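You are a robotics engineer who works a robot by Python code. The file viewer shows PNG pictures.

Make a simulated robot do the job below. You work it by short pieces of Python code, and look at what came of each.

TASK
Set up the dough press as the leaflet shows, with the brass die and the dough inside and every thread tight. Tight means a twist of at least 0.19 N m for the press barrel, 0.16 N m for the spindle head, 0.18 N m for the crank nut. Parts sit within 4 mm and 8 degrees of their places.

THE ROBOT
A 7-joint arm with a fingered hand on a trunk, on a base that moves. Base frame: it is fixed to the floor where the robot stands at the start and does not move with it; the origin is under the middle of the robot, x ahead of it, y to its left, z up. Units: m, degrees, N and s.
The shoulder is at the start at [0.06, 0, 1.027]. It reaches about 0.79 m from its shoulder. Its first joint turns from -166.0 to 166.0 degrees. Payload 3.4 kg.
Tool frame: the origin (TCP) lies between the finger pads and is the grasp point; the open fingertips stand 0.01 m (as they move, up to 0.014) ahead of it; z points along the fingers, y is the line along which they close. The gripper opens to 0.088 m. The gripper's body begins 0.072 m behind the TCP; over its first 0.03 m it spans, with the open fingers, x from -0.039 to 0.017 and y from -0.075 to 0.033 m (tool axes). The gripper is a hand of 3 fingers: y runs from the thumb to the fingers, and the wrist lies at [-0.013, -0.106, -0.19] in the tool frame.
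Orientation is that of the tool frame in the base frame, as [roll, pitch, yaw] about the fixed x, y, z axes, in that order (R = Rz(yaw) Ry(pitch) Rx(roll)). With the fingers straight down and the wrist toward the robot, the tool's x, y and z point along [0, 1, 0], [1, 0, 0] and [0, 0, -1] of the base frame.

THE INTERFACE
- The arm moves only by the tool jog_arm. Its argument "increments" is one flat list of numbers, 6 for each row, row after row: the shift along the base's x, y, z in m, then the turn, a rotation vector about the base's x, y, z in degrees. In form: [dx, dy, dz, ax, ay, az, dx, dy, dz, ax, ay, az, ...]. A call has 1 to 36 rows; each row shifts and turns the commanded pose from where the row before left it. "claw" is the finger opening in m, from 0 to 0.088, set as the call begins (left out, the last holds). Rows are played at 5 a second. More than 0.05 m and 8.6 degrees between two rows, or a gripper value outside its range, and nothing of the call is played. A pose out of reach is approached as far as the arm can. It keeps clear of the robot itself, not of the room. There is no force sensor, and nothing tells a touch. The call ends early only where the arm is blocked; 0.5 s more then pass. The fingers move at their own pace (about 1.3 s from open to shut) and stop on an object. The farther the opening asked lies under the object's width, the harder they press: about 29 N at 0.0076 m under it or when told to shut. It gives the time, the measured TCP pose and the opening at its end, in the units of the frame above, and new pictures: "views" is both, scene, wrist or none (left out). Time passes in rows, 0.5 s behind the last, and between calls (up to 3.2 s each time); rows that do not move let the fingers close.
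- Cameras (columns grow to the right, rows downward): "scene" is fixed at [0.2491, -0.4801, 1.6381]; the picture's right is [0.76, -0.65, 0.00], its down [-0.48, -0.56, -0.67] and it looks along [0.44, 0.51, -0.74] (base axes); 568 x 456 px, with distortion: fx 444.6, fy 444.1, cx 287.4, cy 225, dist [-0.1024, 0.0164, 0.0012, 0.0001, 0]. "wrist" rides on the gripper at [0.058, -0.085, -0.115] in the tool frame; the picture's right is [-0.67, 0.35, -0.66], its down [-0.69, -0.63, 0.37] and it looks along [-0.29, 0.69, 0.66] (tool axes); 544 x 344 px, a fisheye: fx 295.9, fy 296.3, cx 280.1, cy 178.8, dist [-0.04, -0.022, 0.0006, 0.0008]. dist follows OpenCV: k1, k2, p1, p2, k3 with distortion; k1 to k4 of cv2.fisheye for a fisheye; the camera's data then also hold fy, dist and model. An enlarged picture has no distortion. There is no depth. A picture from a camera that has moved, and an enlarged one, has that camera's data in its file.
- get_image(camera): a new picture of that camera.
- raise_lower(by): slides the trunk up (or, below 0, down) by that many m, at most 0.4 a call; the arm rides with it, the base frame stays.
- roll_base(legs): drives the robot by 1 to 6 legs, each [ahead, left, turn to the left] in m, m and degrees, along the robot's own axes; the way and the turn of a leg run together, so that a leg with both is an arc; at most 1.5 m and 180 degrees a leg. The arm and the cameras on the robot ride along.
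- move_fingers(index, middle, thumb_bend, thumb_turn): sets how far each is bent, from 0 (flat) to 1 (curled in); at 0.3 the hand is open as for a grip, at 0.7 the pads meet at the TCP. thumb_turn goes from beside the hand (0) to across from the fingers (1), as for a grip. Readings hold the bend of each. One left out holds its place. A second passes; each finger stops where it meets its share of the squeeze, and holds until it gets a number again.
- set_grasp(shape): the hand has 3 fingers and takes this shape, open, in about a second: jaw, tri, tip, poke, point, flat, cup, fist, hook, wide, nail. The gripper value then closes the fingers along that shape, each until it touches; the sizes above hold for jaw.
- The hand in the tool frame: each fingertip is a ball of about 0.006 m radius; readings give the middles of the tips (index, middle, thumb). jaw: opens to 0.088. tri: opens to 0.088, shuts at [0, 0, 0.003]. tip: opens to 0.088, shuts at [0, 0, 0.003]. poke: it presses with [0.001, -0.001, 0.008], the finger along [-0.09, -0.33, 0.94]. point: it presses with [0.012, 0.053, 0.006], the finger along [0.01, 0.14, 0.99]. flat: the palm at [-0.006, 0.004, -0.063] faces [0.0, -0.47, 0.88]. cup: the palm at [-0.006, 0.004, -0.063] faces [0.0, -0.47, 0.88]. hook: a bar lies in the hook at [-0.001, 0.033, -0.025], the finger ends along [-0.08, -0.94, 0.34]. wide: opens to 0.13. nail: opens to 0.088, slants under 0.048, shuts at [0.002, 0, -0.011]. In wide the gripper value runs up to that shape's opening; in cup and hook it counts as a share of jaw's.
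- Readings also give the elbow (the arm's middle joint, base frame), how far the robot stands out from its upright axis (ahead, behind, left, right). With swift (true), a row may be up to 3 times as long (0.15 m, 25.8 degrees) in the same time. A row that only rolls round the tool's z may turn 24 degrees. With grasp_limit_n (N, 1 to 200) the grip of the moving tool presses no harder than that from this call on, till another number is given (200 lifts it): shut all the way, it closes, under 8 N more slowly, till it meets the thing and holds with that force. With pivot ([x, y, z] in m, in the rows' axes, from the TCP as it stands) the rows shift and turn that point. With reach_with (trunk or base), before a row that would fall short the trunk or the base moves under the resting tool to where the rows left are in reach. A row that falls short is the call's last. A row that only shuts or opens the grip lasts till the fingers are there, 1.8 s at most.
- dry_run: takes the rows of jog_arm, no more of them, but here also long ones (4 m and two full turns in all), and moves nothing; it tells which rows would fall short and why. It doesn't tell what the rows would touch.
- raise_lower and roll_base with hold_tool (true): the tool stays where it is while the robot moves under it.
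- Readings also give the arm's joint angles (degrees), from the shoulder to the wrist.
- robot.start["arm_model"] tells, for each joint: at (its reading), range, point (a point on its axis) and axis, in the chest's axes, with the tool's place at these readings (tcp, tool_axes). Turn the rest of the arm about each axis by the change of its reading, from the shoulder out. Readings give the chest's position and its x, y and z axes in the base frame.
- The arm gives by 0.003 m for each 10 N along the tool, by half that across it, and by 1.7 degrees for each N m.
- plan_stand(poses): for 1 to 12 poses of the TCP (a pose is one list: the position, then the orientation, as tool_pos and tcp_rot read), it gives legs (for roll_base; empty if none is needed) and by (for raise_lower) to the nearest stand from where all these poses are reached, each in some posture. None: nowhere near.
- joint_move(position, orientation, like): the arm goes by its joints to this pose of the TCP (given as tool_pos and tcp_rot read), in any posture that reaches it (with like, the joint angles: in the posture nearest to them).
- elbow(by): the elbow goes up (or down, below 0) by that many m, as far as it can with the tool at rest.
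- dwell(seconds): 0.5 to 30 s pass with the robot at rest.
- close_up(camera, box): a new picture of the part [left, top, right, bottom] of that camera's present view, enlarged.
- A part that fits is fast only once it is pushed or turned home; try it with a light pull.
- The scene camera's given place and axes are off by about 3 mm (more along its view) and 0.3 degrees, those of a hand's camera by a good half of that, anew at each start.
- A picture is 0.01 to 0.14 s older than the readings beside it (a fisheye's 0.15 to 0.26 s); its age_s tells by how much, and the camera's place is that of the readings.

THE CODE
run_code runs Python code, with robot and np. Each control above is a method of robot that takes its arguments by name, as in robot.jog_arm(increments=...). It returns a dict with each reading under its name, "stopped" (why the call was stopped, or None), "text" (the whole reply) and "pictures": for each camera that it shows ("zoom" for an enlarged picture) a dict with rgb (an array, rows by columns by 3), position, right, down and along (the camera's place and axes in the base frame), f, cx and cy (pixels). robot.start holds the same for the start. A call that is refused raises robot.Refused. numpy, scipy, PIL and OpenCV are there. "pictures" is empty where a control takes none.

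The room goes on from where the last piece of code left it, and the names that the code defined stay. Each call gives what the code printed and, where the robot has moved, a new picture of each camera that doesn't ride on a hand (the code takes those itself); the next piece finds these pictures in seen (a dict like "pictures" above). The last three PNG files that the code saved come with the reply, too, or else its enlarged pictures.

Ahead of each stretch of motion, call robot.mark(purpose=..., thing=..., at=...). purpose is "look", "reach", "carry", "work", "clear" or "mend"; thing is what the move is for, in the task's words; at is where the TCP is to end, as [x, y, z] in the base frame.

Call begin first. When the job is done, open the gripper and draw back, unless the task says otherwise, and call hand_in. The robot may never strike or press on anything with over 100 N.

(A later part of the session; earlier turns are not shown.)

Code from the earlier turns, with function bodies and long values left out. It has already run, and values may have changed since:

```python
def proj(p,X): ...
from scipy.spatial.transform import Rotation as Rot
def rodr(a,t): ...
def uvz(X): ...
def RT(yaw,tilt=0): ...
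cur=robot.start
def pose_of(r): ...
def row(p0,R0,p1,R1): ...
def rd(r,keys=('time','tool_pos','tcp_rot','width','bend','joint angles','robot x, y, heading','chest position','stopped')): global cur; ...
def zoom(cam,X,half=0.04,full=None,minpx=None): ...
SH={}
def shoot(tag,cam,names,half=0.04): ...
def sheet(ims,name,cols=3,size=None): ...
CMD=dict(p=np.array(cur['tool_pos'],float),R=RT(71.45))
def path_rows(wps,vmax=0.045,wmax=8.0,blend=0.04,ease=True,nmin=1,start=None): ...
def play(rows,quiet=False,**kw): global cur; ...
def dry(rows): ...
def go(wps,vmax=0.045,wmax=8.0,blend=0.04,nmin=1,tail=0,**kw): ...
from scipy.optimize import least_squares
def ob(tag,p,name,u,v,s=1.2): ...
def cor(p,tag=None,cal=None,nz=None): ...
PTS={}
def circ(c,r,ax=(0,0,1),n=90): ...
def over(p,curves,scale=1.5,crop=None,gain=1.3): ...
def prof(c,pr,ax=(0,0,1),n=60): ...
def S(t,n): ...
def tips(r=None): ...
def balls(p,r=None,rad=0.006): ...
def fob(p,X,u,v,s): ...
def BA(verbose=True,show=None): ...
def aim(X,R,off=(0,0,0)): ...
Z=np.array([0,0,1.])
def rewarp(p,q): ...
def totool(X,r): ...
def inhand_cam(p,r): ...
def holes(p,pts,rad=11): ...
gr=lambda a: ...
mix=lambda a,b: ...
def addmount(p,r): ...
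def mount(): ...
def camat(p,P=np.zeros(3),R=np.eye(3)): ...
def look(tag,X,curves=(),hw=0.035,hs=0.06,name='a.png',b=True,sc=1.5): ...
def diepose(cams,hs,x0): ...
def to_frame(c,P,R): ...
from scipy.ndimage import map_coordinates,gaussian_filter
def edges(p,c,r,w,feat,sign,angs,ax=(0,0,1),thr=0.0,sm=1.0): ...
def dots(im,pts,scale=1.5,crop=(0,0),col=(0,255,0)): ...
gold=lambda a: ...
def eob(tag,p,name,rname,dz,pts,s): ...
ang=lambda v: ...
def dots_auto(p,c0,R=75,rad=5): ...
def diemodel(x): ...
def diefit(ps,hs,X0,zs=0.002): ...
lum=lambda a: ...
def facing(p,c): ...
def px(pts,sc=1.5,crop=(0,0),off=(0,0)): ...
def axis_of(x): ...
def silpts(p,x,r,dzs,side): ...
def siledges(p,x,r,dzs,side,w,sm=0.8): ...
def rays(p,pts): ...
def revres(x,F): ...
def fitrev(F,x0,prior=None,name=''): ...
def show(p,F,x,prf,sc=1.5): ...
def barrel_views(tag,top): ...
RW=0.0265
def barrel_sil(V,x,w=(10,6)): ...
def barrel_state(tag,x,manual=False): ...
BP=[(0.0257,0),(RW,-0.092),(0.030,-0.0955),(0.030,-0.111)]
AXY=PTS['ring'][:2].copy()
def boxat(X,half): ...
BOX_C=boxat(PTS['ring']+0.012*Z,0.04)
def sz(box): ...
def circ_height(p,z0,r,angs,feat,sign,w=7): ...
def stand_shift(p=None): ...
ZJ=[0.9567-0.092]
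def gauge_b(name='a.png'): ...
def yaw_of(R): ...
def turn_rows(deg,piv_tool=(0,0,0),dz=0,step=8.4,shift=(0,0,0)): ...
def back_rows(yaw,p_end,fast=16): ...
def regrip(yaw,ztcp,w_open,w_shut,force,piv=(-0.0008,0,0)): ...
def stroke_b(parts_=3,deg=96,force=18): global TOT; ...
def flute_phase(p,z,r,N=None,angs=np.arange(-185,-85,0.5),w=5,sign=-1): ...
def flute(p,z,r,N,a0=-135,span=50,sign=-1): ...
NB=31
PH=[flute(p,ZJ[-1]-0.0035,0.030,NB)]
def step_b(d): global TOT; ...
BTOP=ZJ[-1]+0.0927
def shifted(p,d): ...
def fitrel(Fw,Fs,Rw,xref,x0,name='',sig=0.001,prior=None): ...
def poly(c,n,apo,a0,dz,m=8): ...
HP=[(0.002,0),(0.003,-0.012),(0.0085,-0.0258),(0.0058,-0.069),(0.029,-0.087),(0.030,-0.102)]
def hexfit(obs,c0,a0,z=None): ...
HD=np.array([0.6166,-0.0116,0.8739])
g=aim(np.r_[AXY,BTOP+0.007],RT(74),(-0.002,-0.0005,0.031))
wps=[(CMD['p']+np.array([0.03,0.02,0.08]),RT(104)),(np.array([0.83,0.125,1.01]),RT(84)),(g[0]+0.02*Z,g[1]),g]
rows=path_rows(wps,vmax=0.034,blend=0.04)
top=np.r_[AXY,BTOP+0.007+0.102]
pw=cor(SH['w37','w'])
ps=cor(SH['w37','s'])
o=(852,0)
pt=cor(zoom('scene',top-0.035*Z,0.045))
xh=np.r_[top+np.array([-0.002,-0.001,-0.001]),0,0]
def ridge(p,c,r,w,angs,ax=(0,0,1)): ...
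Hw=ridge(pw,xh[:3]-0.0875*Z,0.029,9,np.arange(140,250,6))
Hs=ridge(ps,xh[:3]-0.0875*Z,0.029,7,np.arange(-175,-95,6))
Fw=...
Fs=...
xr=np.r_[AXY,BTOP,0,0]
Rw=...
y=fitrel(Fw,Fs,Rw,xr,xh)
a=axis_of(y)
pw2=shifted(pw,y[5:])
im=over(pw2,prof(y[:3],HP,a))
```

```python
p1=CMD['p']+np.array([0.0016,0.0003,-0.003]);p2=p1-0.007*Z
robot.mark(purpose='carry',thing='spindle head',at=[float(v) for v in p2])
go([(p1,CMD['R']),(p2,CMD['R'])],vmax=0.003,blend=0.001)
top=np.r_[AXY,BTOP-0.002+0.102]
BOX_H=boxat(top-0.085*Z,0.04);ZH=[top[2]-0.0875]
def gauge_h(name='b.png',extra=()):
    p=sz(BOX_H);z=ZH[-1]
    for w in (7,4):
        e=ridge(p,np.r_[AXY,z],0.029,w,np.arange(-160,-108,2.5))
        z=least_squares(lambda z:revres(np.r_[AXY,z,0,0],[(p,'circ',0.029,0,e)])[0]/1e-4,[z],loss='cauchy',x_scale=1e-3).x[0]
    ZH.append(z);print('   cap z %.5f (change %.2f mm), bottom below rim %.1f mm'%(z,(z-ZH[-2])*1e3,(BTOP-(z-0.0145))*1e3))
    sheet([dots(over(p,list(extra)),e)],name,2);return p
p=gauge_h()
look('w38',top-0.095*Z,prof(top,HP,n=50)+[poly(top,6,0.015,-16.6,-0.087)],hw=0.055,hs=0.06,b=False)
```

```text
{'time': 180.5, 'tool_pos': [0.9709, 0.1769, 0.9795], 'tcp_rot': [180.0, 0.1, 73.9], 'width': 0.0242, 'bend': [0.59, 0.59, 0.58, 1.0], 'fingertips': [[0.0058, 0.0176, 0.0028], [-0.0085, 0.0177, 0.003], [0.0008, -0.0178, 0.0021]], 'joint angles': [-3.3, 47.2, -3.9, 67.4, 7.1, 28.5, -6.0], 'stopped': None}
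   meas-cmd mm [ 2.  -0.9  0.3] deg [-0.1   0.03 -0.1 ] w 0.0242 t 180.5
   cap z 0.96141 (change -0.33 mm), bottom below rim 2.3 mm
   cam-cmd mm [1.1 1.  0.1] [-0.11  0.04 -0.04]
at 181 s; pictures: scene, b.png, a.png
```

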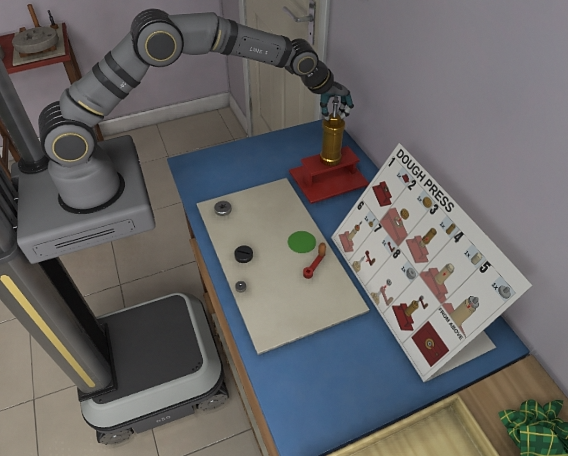

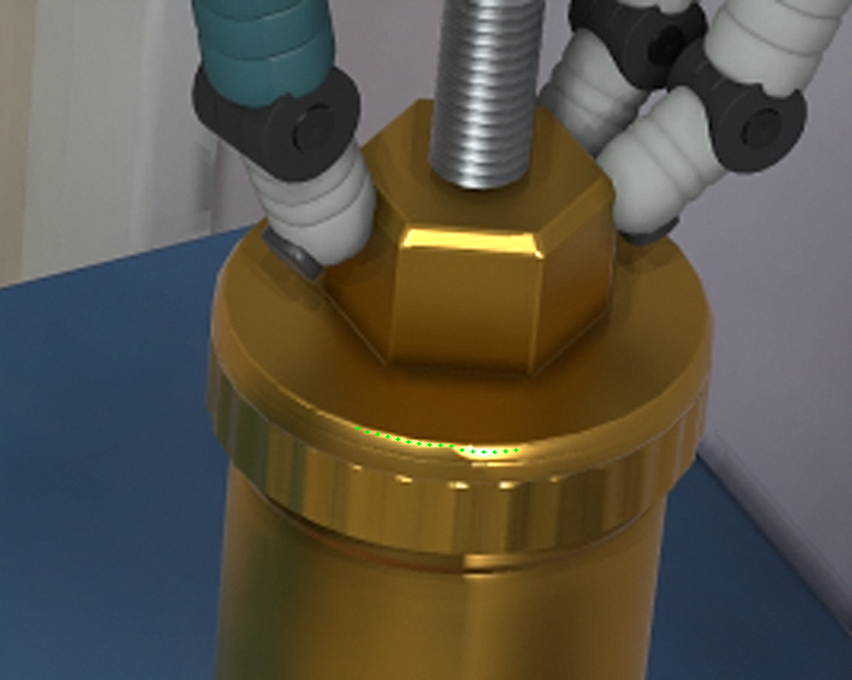

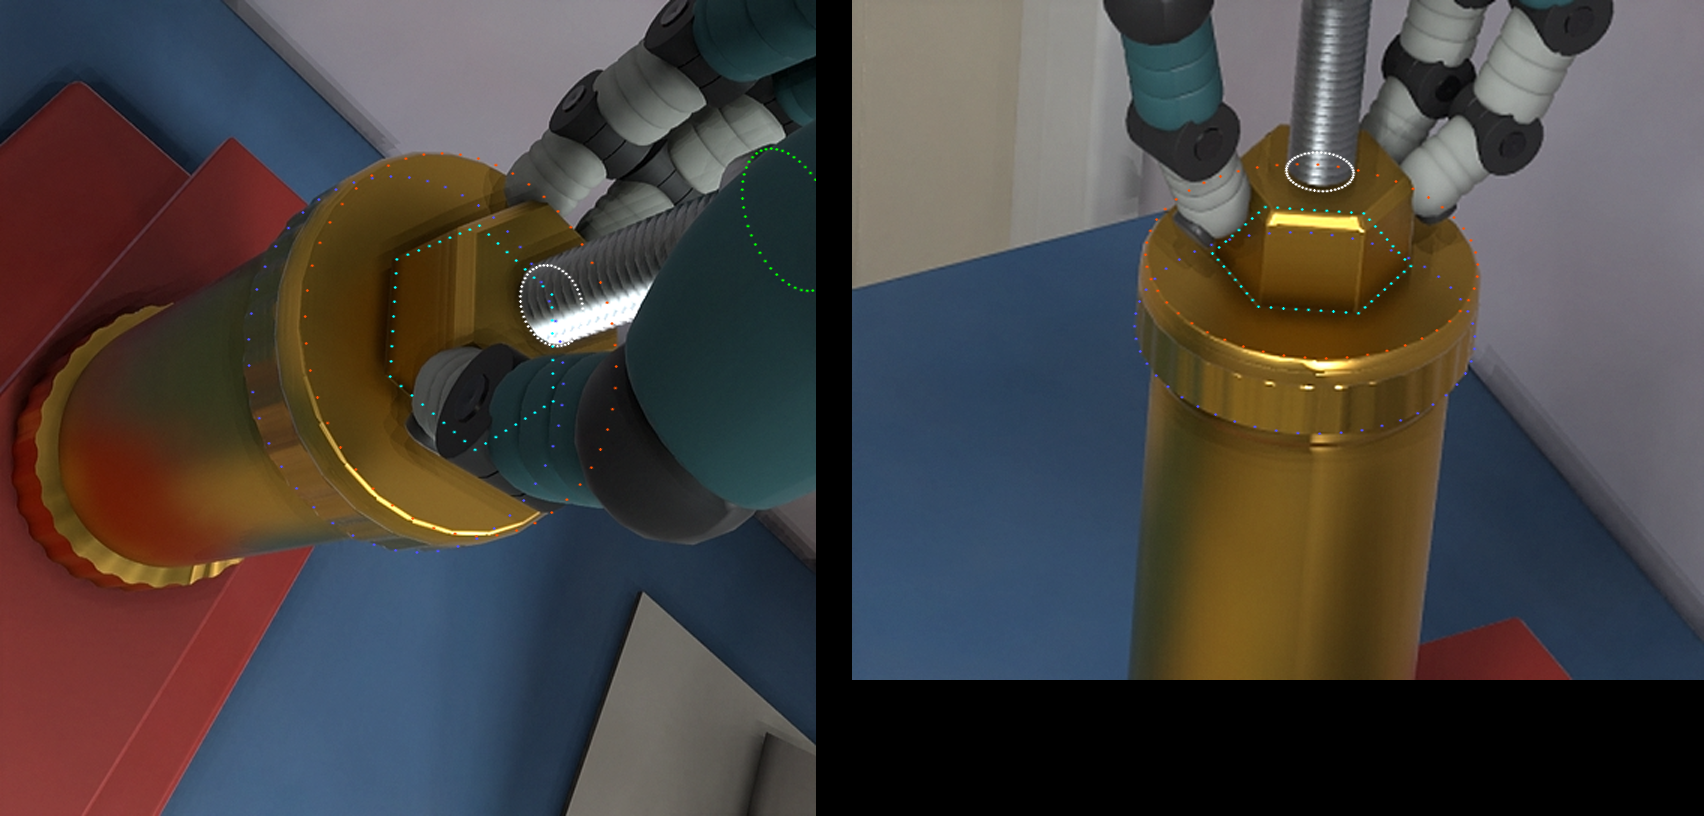

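```python
def seg_score(G,p,A,B,n=14):
    t=np.linspace(.08,.92,n)[:,None];uv=proj(p,A+(B-A)*t);d=uv[-1]-uv[0];nn=np.array([d[1],-d[0]])/np.linalg.norm(d)
    g_=sum(np.abs(map_coordinates(gx,[uv[:,1],uv[:,0]],order=1)*nn[0]+map_coordinates(gy,[uv[:,1],uv[:,0]],order=1)*nn[1]) for gx,gy in G);return np.sqrt(g_).sum()
def grads(p,sm=0.9):
    out=[]
    for k in range(3):
        F=gaussian_filter(p['rgb'][...,k].astype(float),sm);gy,gx=np.gradient(F);out.append((gx,gy))
    return out
def hex_angle(p,zc,span=np.arange(0,60,0.5)):
    G=grads(p);c=np.r_[AXY,zc];fa=np.radians(facing(p,c));sc=[]
    for a in span:
        s=0;n=0
        for k in range(6):
            an=np.radians(a+60*k);cv=np.cos(an-fa)
            V1=c+0.0173*np.array([np.cos(an-np.pi/6),np.sin(an-np.pi/6),0]);V2=c+0.0173*np.array([np.cos(an+np.pi/6),np.sin(an+np.pi/6),0])
            w=np.clip(cv*2,0,1)
            if w>0: s+=w*(seg_score(G,p,V1+0.0005*Z,V2+0.0005*Z)+seg_score(G,p,V1+0.0175*Z,V2+0.0175*Z));n+=2*w
            w=np.clip(np.cos(an+np.pi/6-fa)*2+0.5,0,1)
            if w>0: s+=w*2*seg_score(G,p,V2+0.001*Z,V2+0.017*Z);n+=2*w
        sc.append(s/n)
    return span[int(np.argmax(sc))]
HA=[-17.0]
def gauge_head(expect,name='b.png'):
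    p=gauge_h(name);a=hex_angle(p,ZH[-1]);a+=60*round((HA[-1]-expect-a)/60);HA.append(a)
    sheet([over(p,[poly(np.r_[AXY,ZH[-1]],6,0.015,a,0.0005)])],name)
    print('   head turned %.1f of %.0f; total %.0f; square at %.1f'%(HA[-2]-a,expect,HA[0]-a,(a+90)%180-90));return HA[-2]-a
print(hex_angle(p,ZH[-1])-60)
robot.mark(purpose='work',thing='spindle head',at=[float(v) for v in CMD['p']])
play(turn_rows(-57,(-0.002,-0.001,0),dz=-0.0005))
gauge_head(57)
```

```text
-16.5
{'time': 182.7, 'tool_pos': [0.9722, 0.1749, 0.9792], 'tcp_rot': [179.6, -0.1, 17.0], 'width': 0.0241, 'bend': [0.59, 0.59, 0.59, 1.0], 'fingertips': [[0.0058, 0.0176, 0.0028], [-0.0093, 0.0186, 0.0027], [0.0008, -0.0178, 0.0021]], 'joint angles': [-25.6, 66.0, -40.0, 43.0, 2.5, 60.0, 65.9], 'stopped': None}
   meas-cmd mm [ 2.6 -0.9  0.5] deg [-0.35 -0.21 -0.  ] w 0.0241 t 182.7
   cap z 0.96096 (change -0.45 mm), bottom below rim 2.8 mm
   head turned 55.0 of 57; total 55; square at -72.0
at 183 s; pictures: scene, b.png
```

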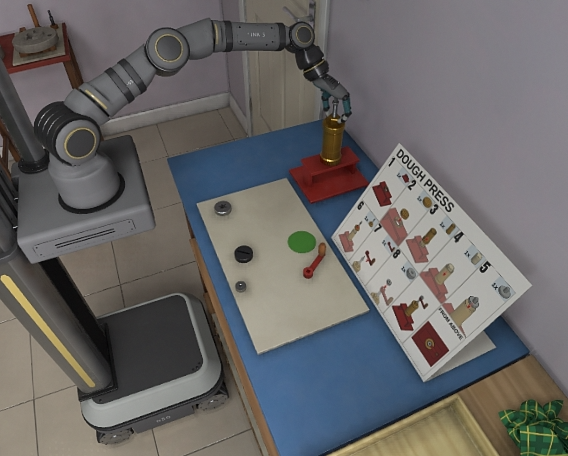

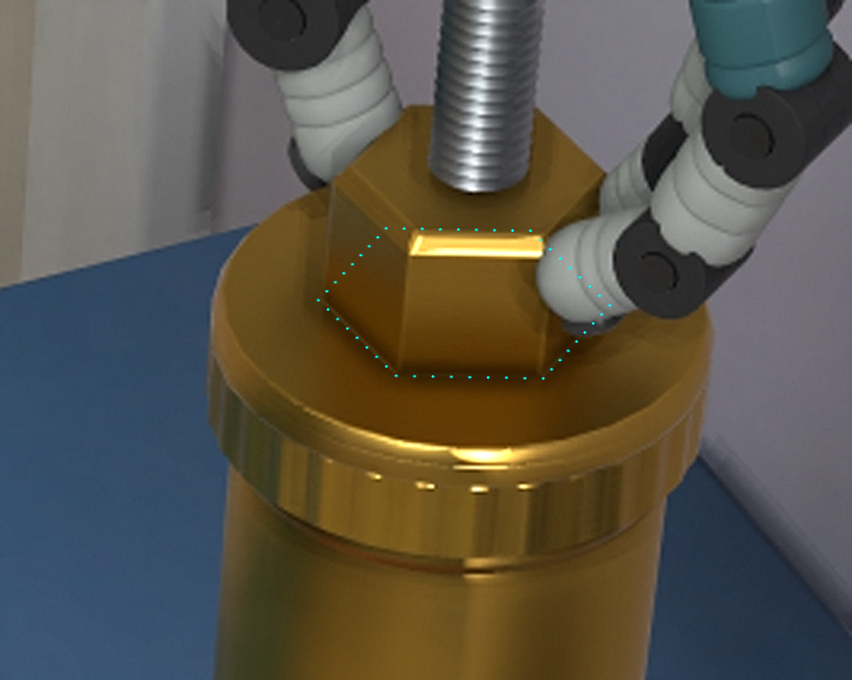

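```python
BIAS=np.array([0.0018,-0.0006,-0.0015])
def stroke_h(deg=96,yaw=113,force=16,shut=0.021):
    regrip(yaw,ZH[-1]+0.0165,0.050,shut,force,piv=(-0.0018,0,0))
    print('   gripped',cur['width'],cur['fingertips']);gauge_head(0,'a.png')
    play(turn_rows(-deg,(-0.0018,0,0),dz=-deg/120e3),quiet=True);print('  ',cur['fingertips'],cur['joint angles'])
    return gauge_head(deg)
stroke_h(90,110)
```

```text
meas-cmd mm [ 0.9 -0.7 -1.9] deg [0.06 0.13 0.1 ] w 0.0483 t 186.0
   meas-cmd mm [ 1.1 -0.4 -2.1] deg [ 0.19  0.07 -0.1 ] w 0.027 t 187.4
   gripped 0.027 [[0.005, 0.0179, 0.0035], [-0.0087, 0.0204, 0.003], [0.0018, -0.0167, 0.0028]]
   cap z 0.96096 (change 0.00 mm), bottom below rim 2.8 mm
   head turned 0.5 of 0; total 56; square at -72.5
   meas-cmd mm [ 2.9  0.6 -1.1] deg [ 0.08 -0.5   0.5 ] w 0.0257 t 190.4
   [[0.0064, 0.0169, 0.003], [-0.0086, 0.0193, 0.0031], [0.0018, -0.0167, 0.0028]] [-26.2, 63.6, -38.5, 47.6, 1.8, 55.6, 63.0]
   cap z 0.96024 (change -0.72 mm), bottom below rim 3.5 mm
   head turned 82.0 of 90; total 138; square at 25.5
at 190 s; pictures: scene, a.png, b.png
```

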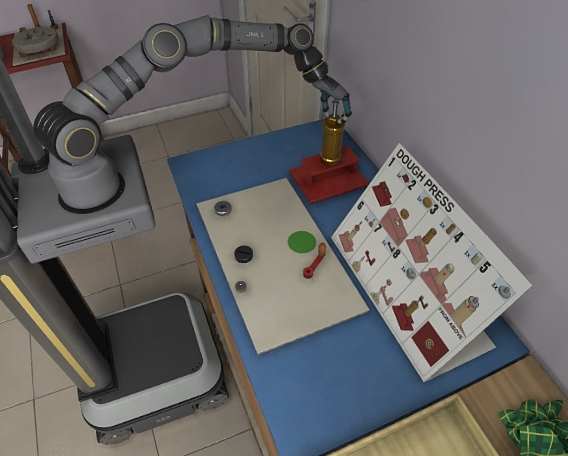

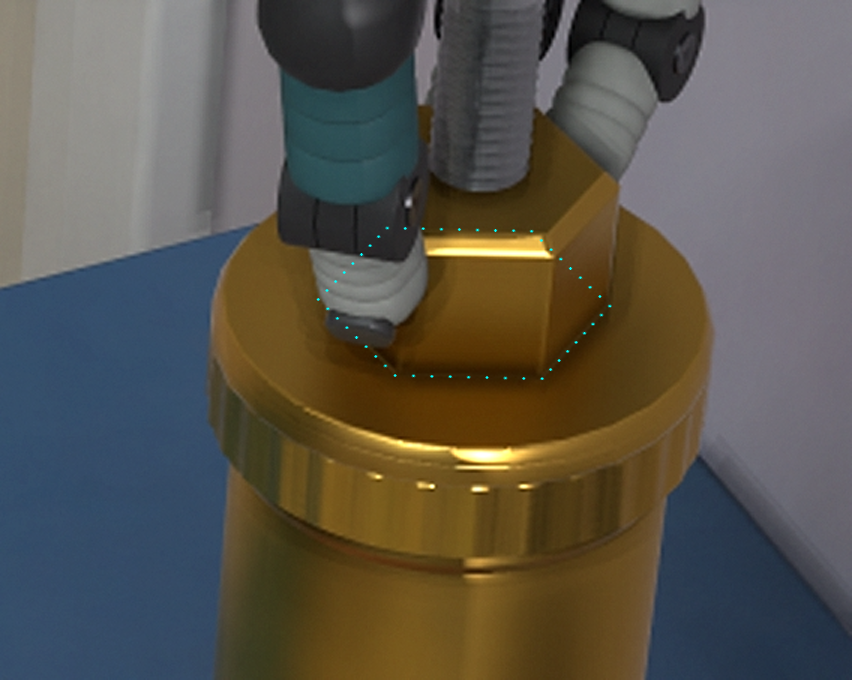

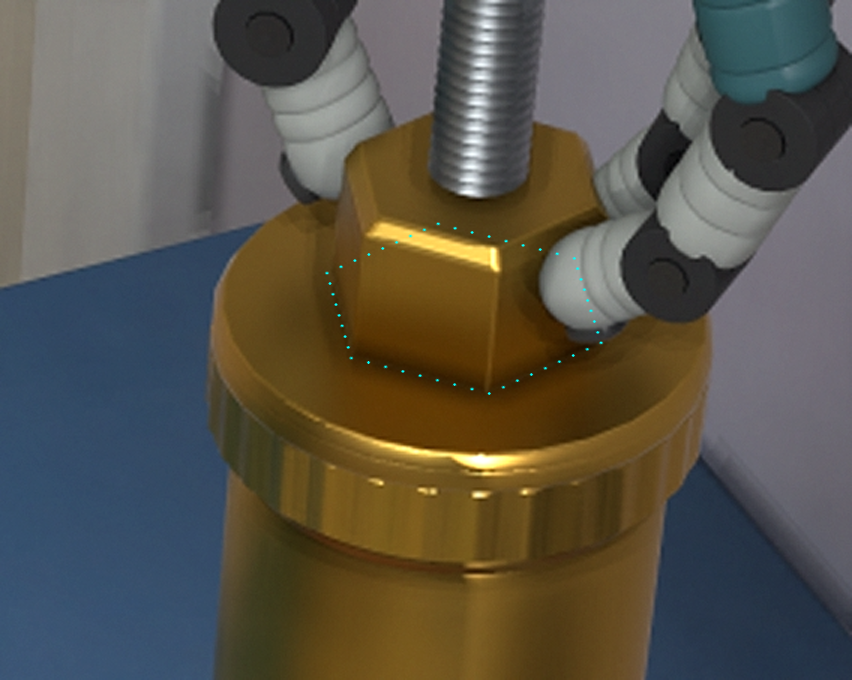

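```python
for i in range(3):
    if stroke_h(96,113)<78: break
```

```text
meas-cmd mm [ 0.3 -1.3 -3. ] deg [0.01 0.22 0.  ] w 0.0488 t 193.9
   meas-cmd mm [ 0.7 -0.9 -3.3] deg [0.01 0.22 0.1 ] w 0.0277 t 195.1
   gripped 0.0277 [[0.0062, 0.0192, 0.0029], [-0.0088, 0.0201, 0.0028], [0.0002, -0.017, 0.0018]]
   cap z 0.96024 (change 0.00 mm), bottom below rim 3.5 mm
   head turned 3.0 of 0; total 140; square at 22.5
   meas-cmd mm [ 2.5  0.2 -1.6] deg [ 0.15 -0.16  0.5 ] w 0.0263 t 198.3
   [[0.0063, 0.019, 0.0033], [-0.0088, 0.0201, 0.0028], [0.0024, -0.017, 0.0019]] [-26.3, 66.2, -41.6, 43.8, 4.8, 59.6, 64.7]
   cap z 0.95944 (change -0.80 mm), bottom below rim 4.3 mm
   head turned 94.5 of 96; total 235; square at -72.0
   meas-cmd mm [ 0.2 -1.9 -3.2] deg [-0.14 -0.17  0.1 ] w 0.0493 t 201.7
   meas-cmd mm [ 1.3 -1.1 -2.5] deg [ 0.04 -0.09  0.2 ] w 0.0258 t 203.1
   gripped 0.0258 [[0.0053, 0.0177, 0.0035], [-0.0103, 0.0202, 0.0036], [0.0011, -0.0184, 0.0025]]
   cap z 0.95944 (change 0.00 mm), bottom below rim 4.3 mm
   head turned 0.5 of 0; total 236; square at -72.5
   meas-cmd mm [ 3.9  1.1 -3.5] deg [ 0.05 -0.51  0.4 ] w 0.0247 t 206.3
   [[0.0053, 0.0177, 0.0034], [-0.0086, 0.019, 0.0034], [0.0011, -0.0184, 0.0025]] [-26.5, 65.8, -41.0, 44.7, 3.8, 58.6, 65.5]
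   cap z 0.95867 (change -0.77 mm), bottom below rim 5.1 mm
   head turned 88.0 of 96; total 324; square at 19.5
   meas-cmd mm [-0.1 -1.1 -2.4] deg [ 0.26 -0.11 -0.2 ] w 0.0495 t 209.7
   meas-cmd mm [ 0.7  1.  -2.8] deg [ 0.39 -0.16  0.1 ] w 0.0263 t 211.2
   gripped 0.0263 [[0.006, 0.0181, 0.0024], [-0.0096, 0.02, 0.0028], [0.0001, -0.0161, 0.0024]]
   cap z 0.95866 (change -0.01 mm), bottom below rim 5.1 mm
   head turned 4.0 of 0; total 328; square at 15.5
   meas-cmd mm [ 4.5  0.5 -2.9] deg [-0.01 -0.32  0.6 ] w 0.025 t 214.4
   [[0.0051, 0.0182, 0.0029], [-0.009, 0.0186, 0.0033], [0.0034, -0.016, 0.0025]] [-25.9, 65.9, -40.0, 44.0, 2.9, 59.0, 65.4]
   cap z 0.95778 (change -0.88 mm), bottom below rim 6.0 mm
   head turned 102.5 of 96; total 430; square at -87.0
at 214 s; pictures: scene, a.png, b.png
```

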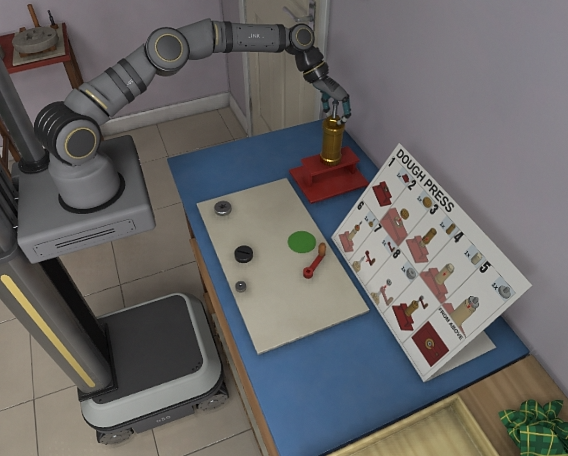

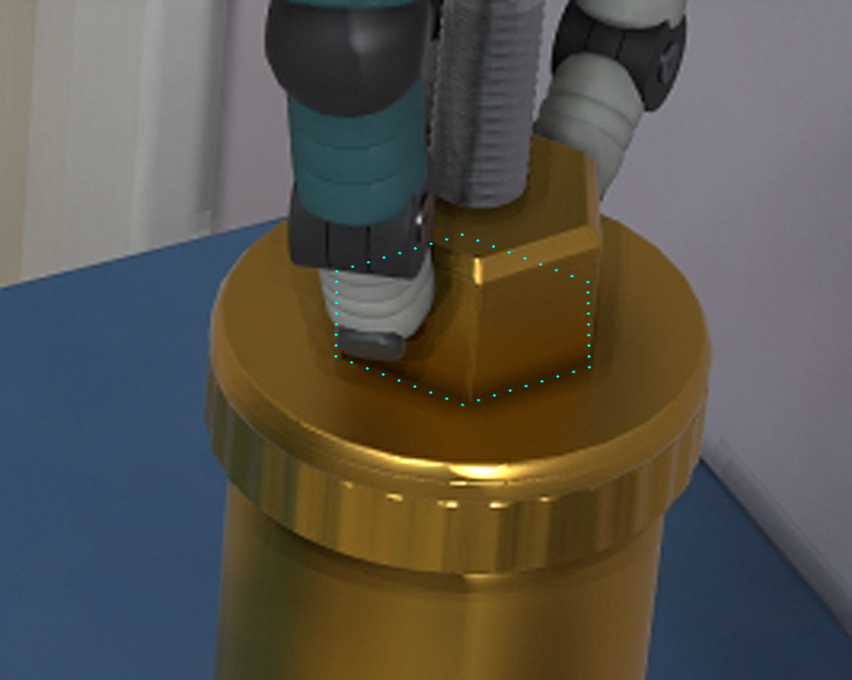

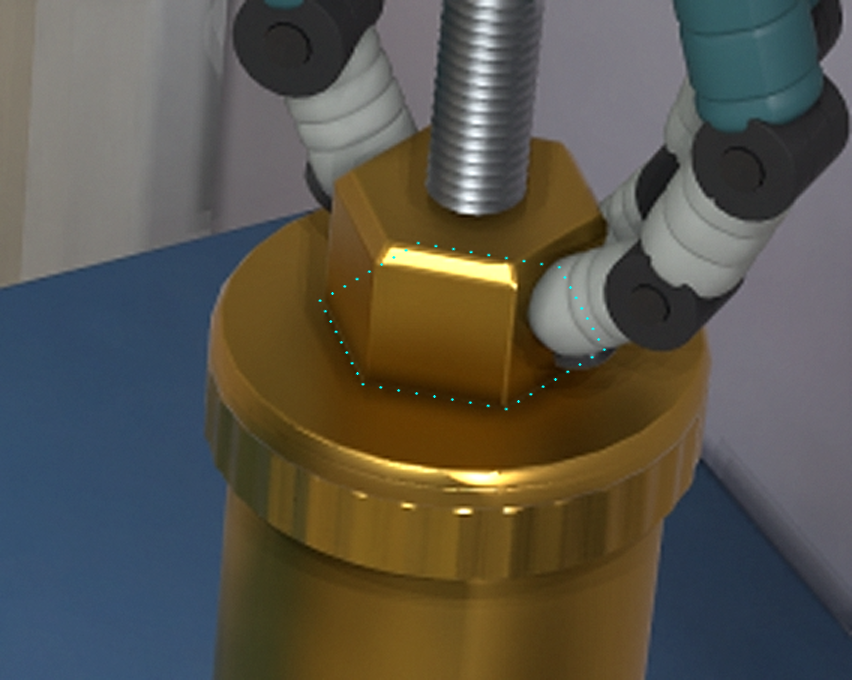

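```python
BIAS=np.array([0.001,-0.0008,-0.002])
for i in range(4):
    if stroke_h(96,113)<80 or HA[0]-HA[-1]>790: break
```

```text
meas-cmd mm [ 1.4 -0.7 -4.2] deg [ 0.28  0.12 -0.  ] w 0.0508 t 218.5
   meas-cmd mm [ 1.8  0.1 -4.7] deg [ 0.32  0.03 -0.  ] w 0.0252 t 219.8
   gripped 0.0252 [[0.0049, 0.018, 0.0027], [-0.0092, 0.0191, 0.0034], [-0.0006, -0.0171, 0.0023]]
   cap z 0.95778 (change -0.00 mm), bottom below rim 6.0 mm
   head turned 5.0 of 0; total 435; square at 88.0
   meas-cmd mm [ 2.5 -1.1 -4.1] deg [-0.16 -0.15  0.3 ] w 0.0235 t 223.0
   [[0.0056, 0.0175, 0.0036], [-0.0089, 0.0192, 0.0047], [0.0024, -0.0182, 0.0033]] [-25.4, 65.8, -38.9, 43.8, 1.7, 59.2, 66.0]
   cap z 0.95696 (change -0.81 mm), bottom below rim 6.8 mm
   head turned 98.0 of 96; total 533; square at -10.0
   meas-cmd mm [ 0.9 -2.2 -4.8] deg [0.32 0.03 0.2 ] w 0.0497 t 226.4
   meas-cmd mm [ 0.6 -2.1 -5.1] deg [ 0.13 -0.05  0.1 ] w 0.0255 t 227.9
   gripped 0.0255 [[0.0055, 0.0183, 0.003], [-0.0104, 0.0191, 0.0045], [0.0011, -0.0191, 0.0013]]
   cap z 0.95695 (change -0.01 mm), bottom below rim 6.8 mm
   head turned 0.0 of 0; total 533; square at -10.0
   meas-cmd mm [ 2.4  1.3 -2.7] deg [-0.04 -0.22  0.2 ] w 0.0236 t 231.0
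   [[0.0054, 0.0171, 0.0025], [-0.0089, 0.0192, 0.0039], [-0.0001, -0.0182, 0.0023]] [-26.0, 66.8, -40.9, 43.4, 3.9, 59.2, 65.6]
   cap z 0.95621 (change -0.75 mm), bottom below rim 7.5 mm
   head turned 88.5 of 96; total 622; square at 81.5
   meas-cmd mm [ 0.4 -1.1 -3.1] deg [ 0.05  0.13 -0.1 ] w 0.0511 t 234.4
   meas-cmd mm [ 0.2 -0.  -4.2] deg [ 0.37  0.16 -0.  ] w 0.0237 t 236.1
   gripped 0.0237 [[0.0063, 0.0187, 0.0026], [-0.0098, 0.0179, 0.0027], [0.0002, -0.0185, 0.002]]
   cap z 0.95619 (change -0.02 mm), bottom below rim 7.6 mm
   head turned 24.0 of 0; total 646; square at 57.5
   meas-cmd mm [ 3.5 -0.4 -3.7] deg [-0.01 -0.32  0.5 ] w 0.024 t 239.3
   [[0.0065, 0.0178, 0.0039], [-0.009, 0.019, 0.0028], [0.0002, -0.0185, 0.002]] [-25.7, 66.3, -39.7, 44.0, 2.9, 58.5, 65.7]
   cap z 0.95533 (change -0.86 mm), bottom below rim 8.4 mm
   head turned 78.5 of 96; total 724; square at -21.0
at 239 s; pictures: scene, a.png, b.png
```

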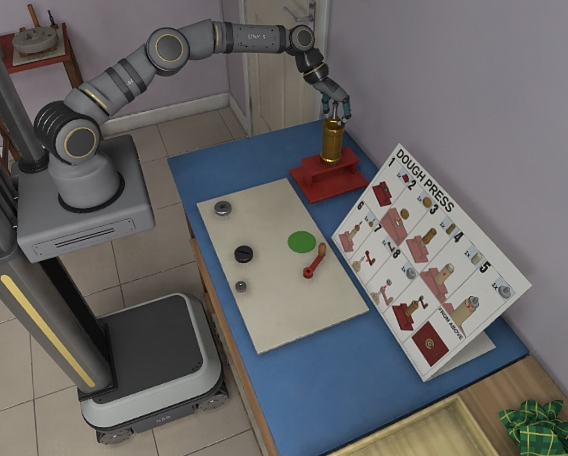

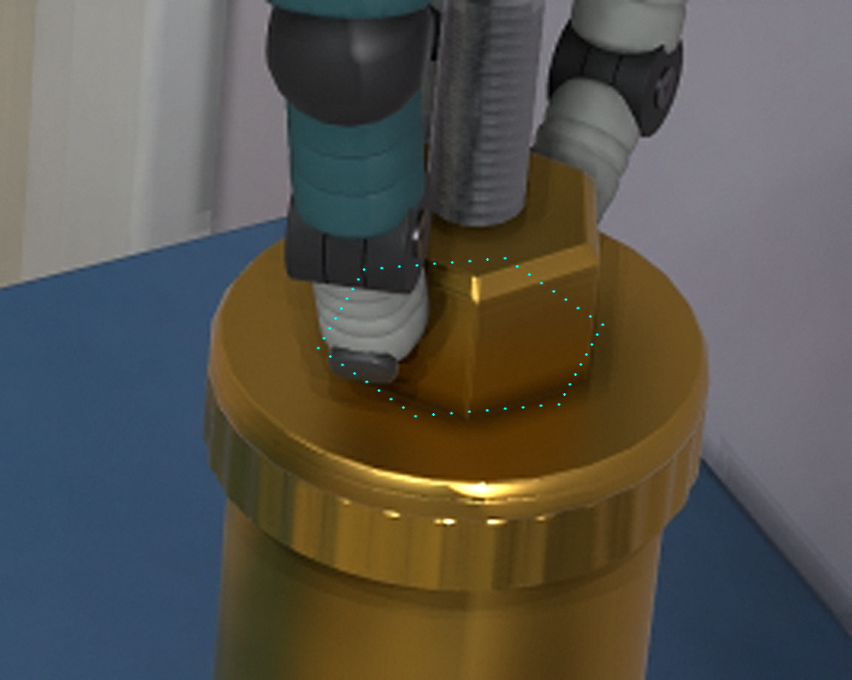

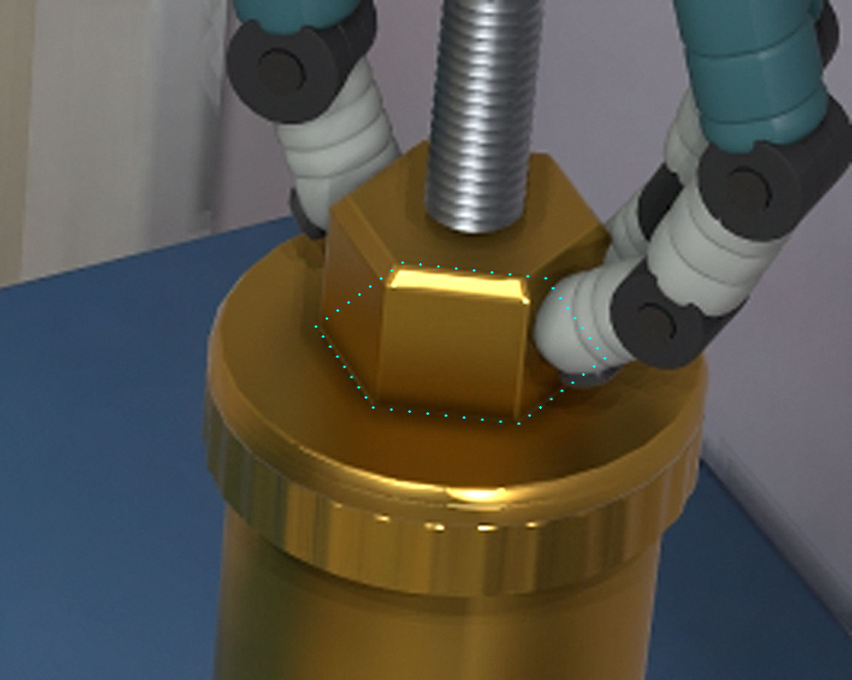

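```python
BIAS=np.array([0.001,-0.0008,-0.003])
def stroke_h(deg=96,yaw=113,force=16,shut=0.021):
    regrip(yaw,ZH[-1]+0.0160,0.050,shut,force,piv=(-0.0018,0,0))
    print('   gripped',cur['width'],cur['fingertips'])
    play(turn_rows(-deg,(-0.0018,0,0),dz=-deg/120e3),quiet=True);print('  ',cur['fingertips'],cur['joint angles'])
    return gauge_head(deg)
stroke_h(96,113)
```

```text
meas-cmd mm [-0.5 -2.2 -3.9] deg [ 0.22 -0.01  0.1 ] w 0.0495 t 242.8
   meas-cmd mm [ 0.  -1.9 -4. ] deg [0.28 0.12 0.2 ] w 0.0267 t 244.0
   gripped 0.0267 [[0.0049, 0.0187, 0.0032], [-0.0096, 0.0204, 0.0033], [0.0003, -0.0183, 0.0019]]
   meas-cmd mm [ 1.6 -0.1 -3.6] deg [ 0.03 -0.1   0.4 ] w 0.0259 t 247.2
   [[0.0052, 0.0198, 0.003], [-0.0101, 0.0211, 0.0041], [0.0008, -0.0179, 0.002]] [-26.6, 66.3, -41.3, 44.8, 4.1, 58.4, 65.3]
   cap z 0.95451 (change -0.83 mm), bottom below rim 9.2 mm
   head turned 102.0 of 96; total 826; square at 57.0
at 247 s; pictures: scene, b.png
```

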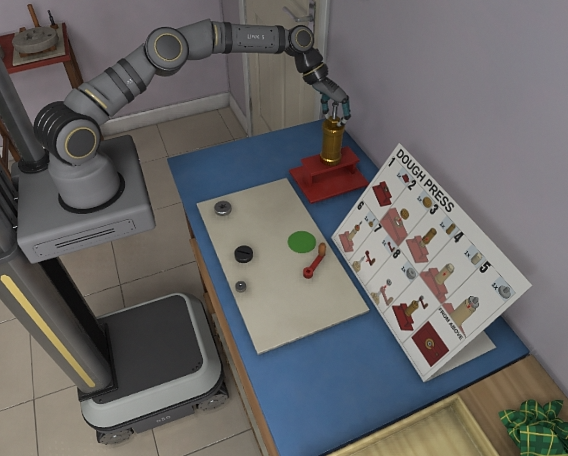

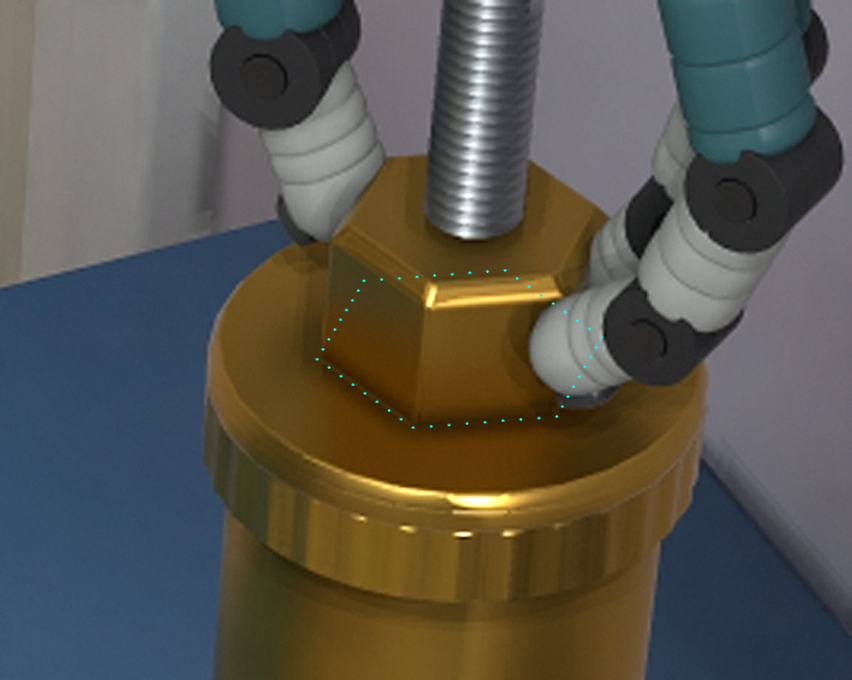

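```python
regrip(100,ZH[-1]+0.0155,0.050,0.019,22,piv=(-0.0018,0,0));print(cur['width'],cur['fingertips'])
def step_h(d):
    n=int(np.ceil(d/8.2));play(turn_rows(-d,(-0.0018,0,0),dz=-d/120e3),quiet=True);print('  ',cur['fingertips'],round(yaw_of(CMD['R']),1));return gauge_head(d)
step_h(50)
p=sz(BOX_C);print('barrel flutes',flute(p,ZJ[-1]-0.0035,0.030,NB),PH[-1])
```

```text
meas-cmd mm [ 1.2 -0.3 -5.3] deg [0.2  0.03 0.1 ] w 0.0485 t 250.5
   meas-cmd mm [ 0.2  0.5 -4.3] deg [0.57 0.2  0.2 ] w 0.0225 t 252.1
0.0225 [[0.0056, 0.0156, 0.003], [-0.0093, 0.02, 0.0025], [0.0008, -0.0167, 0.0019]]
   meas-cmd mm [ 2.9  2.1 -4.3] deg [ 0.67 -0.29  0.9 ] w 0.0225 t 254.2
   [[0.0064, 0.0171, 0.0028], [-0.0092, 0.0185, 0.0041], [-0.0001, -0.0169, 0.0024]] 50.0
   cap z 0.95412 (change -0.38 mm), bottom below rim 9.6 mm
   head turned 47.5 of 50; total 874; square at 9.5
barrel flutes 9.08191217294062 9.169011098358247
at 254 s; pictures: scene, b.png
```

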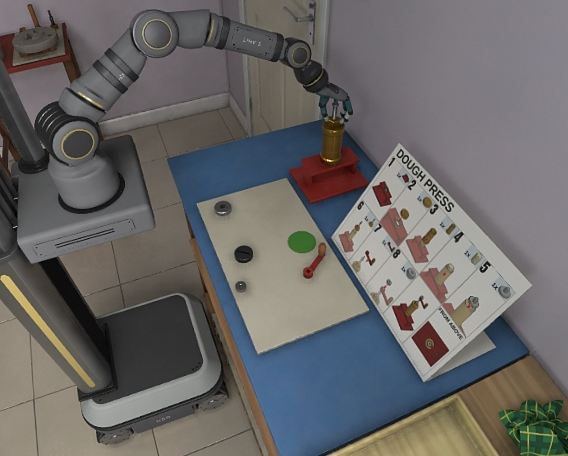

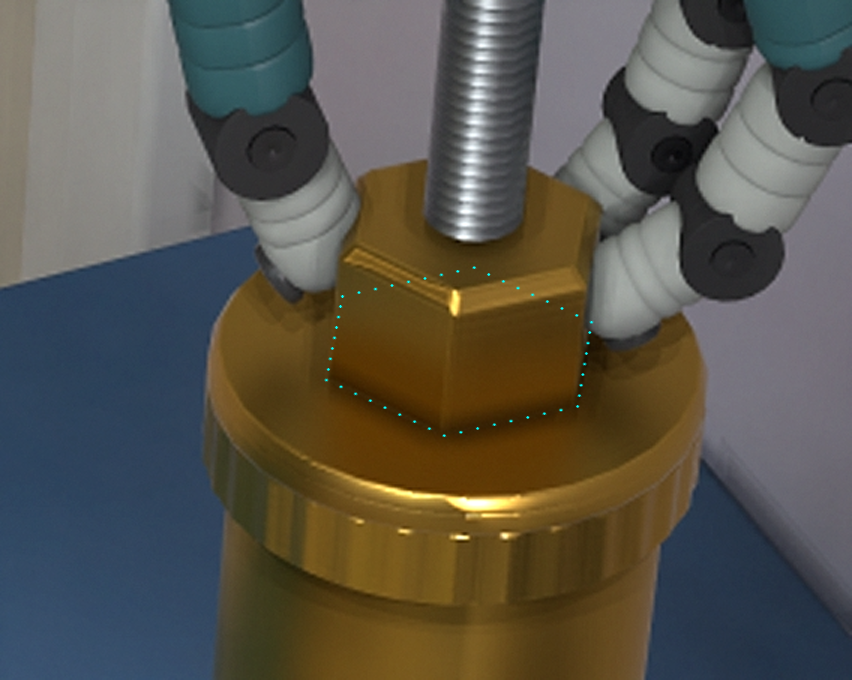

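```python
step_h(26)
p=sz(BOX_C);print('barrel flutes',flute(p,ZJ[-1]-0.0035,0.030,NB),PH[-1]);stand_shift();
```

```text
meas-cmd mm [ 5.2  1.  -3.8] deg [ 0.56 -0.74  1.  ] w 0.023 t 255.8
   [[0.0059, 0.0157, 0.0031], [-0.0088, 0.0202, 0.0039], [-0.002, -0.0165, 0.0017]] 24.0
   cap z 0.95395 (change -0.17 mm), bottom below rim 9.8 mm
   head turned 18.5 of 26; total 892; square at -9.0
barrel flutes 9.043217265944714 9.169011098358247
   stand corners mm [[-0.08, -0.0], [-0.11, -0.07], [-0.09, -0.02]] turn deg -0.01
at 256 s; pictures: scene, b.png
```

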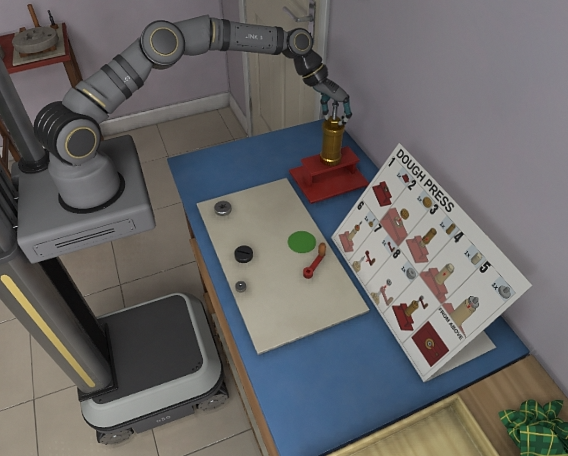

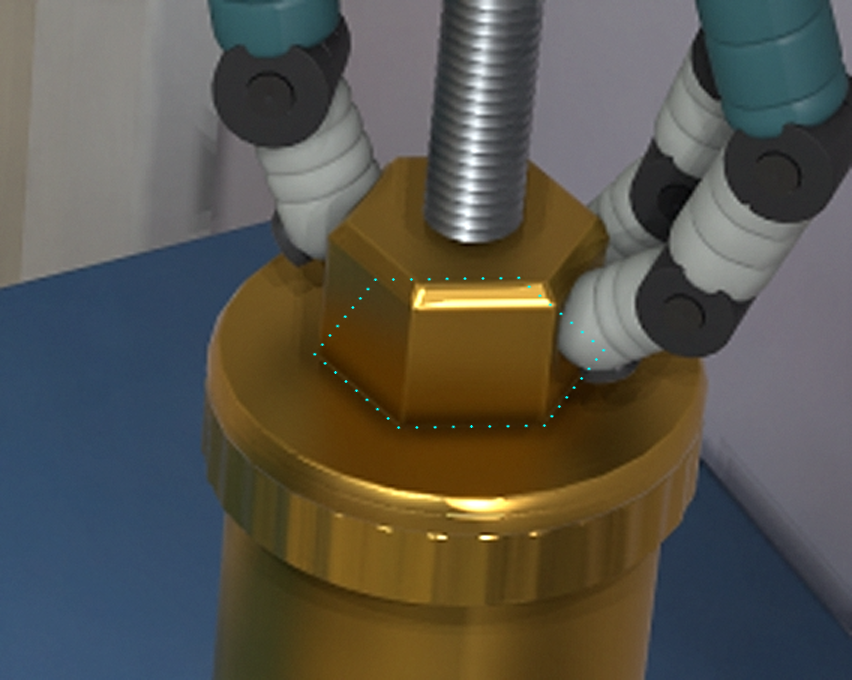

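```python
dry(turn_rows(-12,(-0.0018,0,0)))
step_h(12)
p=sz(BOX_C);print('barrel flutes',flute(p,ZJ[-1]-0.0035,0.030,NB),PH[-1]);stand_shift();
top=np.r_[AXY,ZH[-1]+0.0875]
look('w39',top-0.08*Z,[poly(top,6,0.015,HA[-1],-0.087)],hw=0.04,hs=0.06)
```

```text
2 every row is in reach
   meas-cmd mm [ 5.6  1.1 -3.9] deg [ 0.31 -0.44  1.5 ] w 0.0231 t 256.9
   [[0.0059, 0.0157, 0.0031], [-0.0074, 0.0202, 0.0033], [-0.002, -0.0165, 0.0017]] 12.0
   cap z 0.95388 (change -0.07 mm), bottom below rim 9.9 mm
   head turned 8.0 of 12; total 900; square at -17.0
barrel flutes 9.014249148335331 9.169011098358247
   stand corners mm [[-0.08, 0.01], [-0.11, -0.07], [-0.09, -0.02]] turn deg -0.01
   cam-cmd mm [ 1.2  2.2 -1.4] [ 0.41 -0.36  1.49]
at 257 s; pictures: scene, b.png, a.png
```

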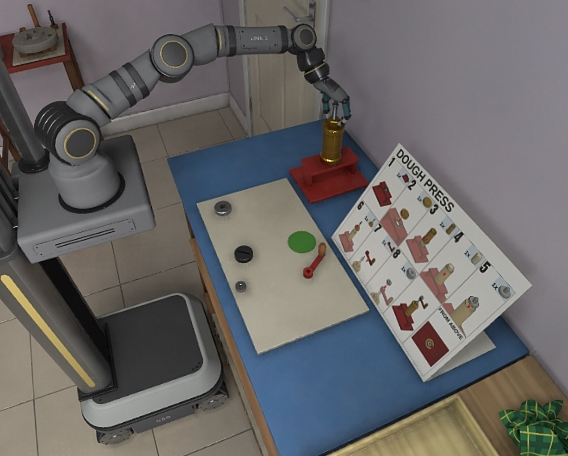

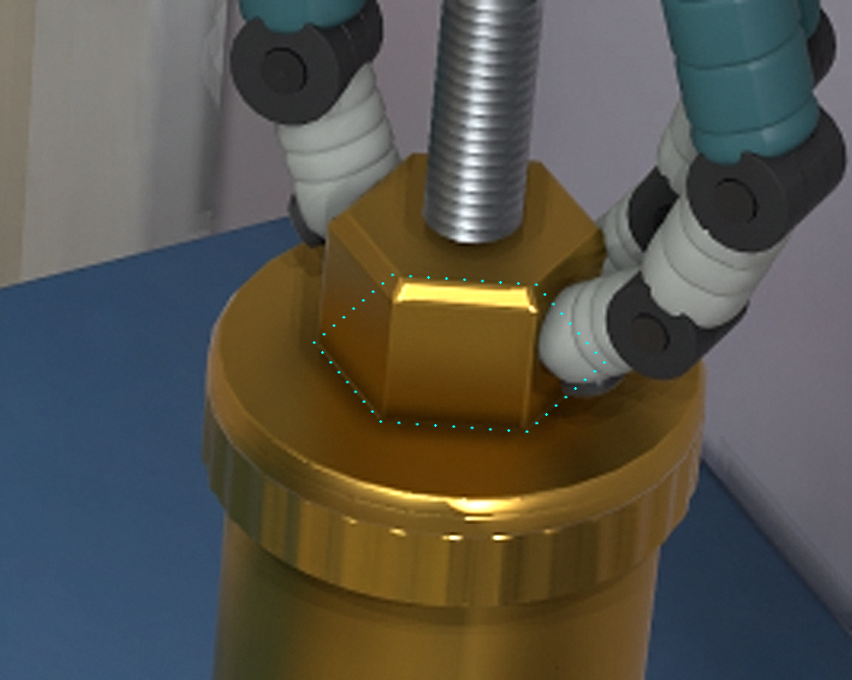

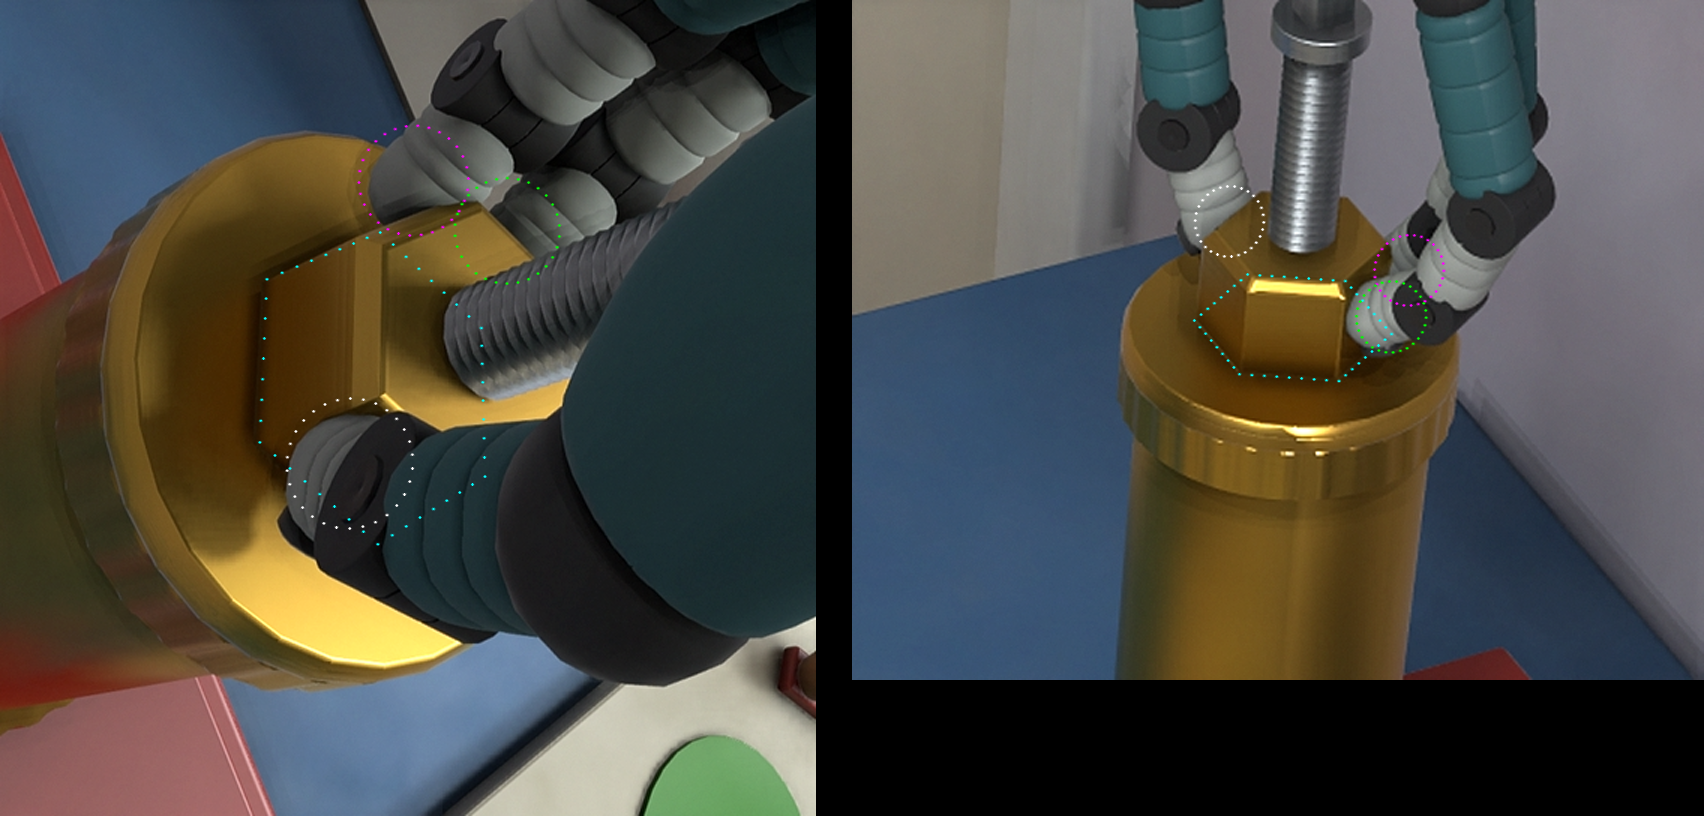

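```python
HTOP=ZH[-1]+0.0875
def crank_curves(c,a,R=None):
    """c: centre of the hub's top; a: arm direction in degrees"""
    R=Rot.from_euler('z',a,degrees=True).as_matrix() if R is None else R;O=np.zeros(3)
    def line(A,B,n=16): return np.array(A)+(np.array(B)-A)*np.linspace(0,1,n)[:,None]
    w=0.0066;zt=-0.009
    Cs=[circ(O,0.0118,n=40),poly(O,4,0.0046,0,0,6),circ([0,0,-0.014],0.0118,n=40),np.vstack([line([0.01,s*w,zt],[0.074,s*w,zt]) for s in (1,-1)]),np.vstack([line([0.01,s*w,-0.014],[0.074,s*w,-0.014]) for s in (1,-1)]),np.vstack([circ([0.0655,0,0.033],0.005,n=20),circ([0.0655,0,0.02],0.009,n=30)])]
    return [np.array(c)+k@R.T for k in Cs]
CK=PTS['crank'].copy()
zs=cor(zoom('scene',CK+np.array([0.03,0.01,0.005]),0.05));zn=cor(zoom('scene',PTS['nut'],0.03))
NP=[(0.0035,0),(0.0125,0),(0.0128,-0.010),(0.009,-0.0135)]
ims=[over(zs,crank_curves(CK,18.6)),over(S('w1','crank'),crank_curves(CK,18.6)),over(zn,prof(PTS['nut'],NP,n=40)),over(S('w1','nut'),prof(PTS['nut'],NP,n=40),3,(185,185,457,457))]
sheet(ims,'a.png',2)
```

```text
at 257 s; pictures: a.png
```

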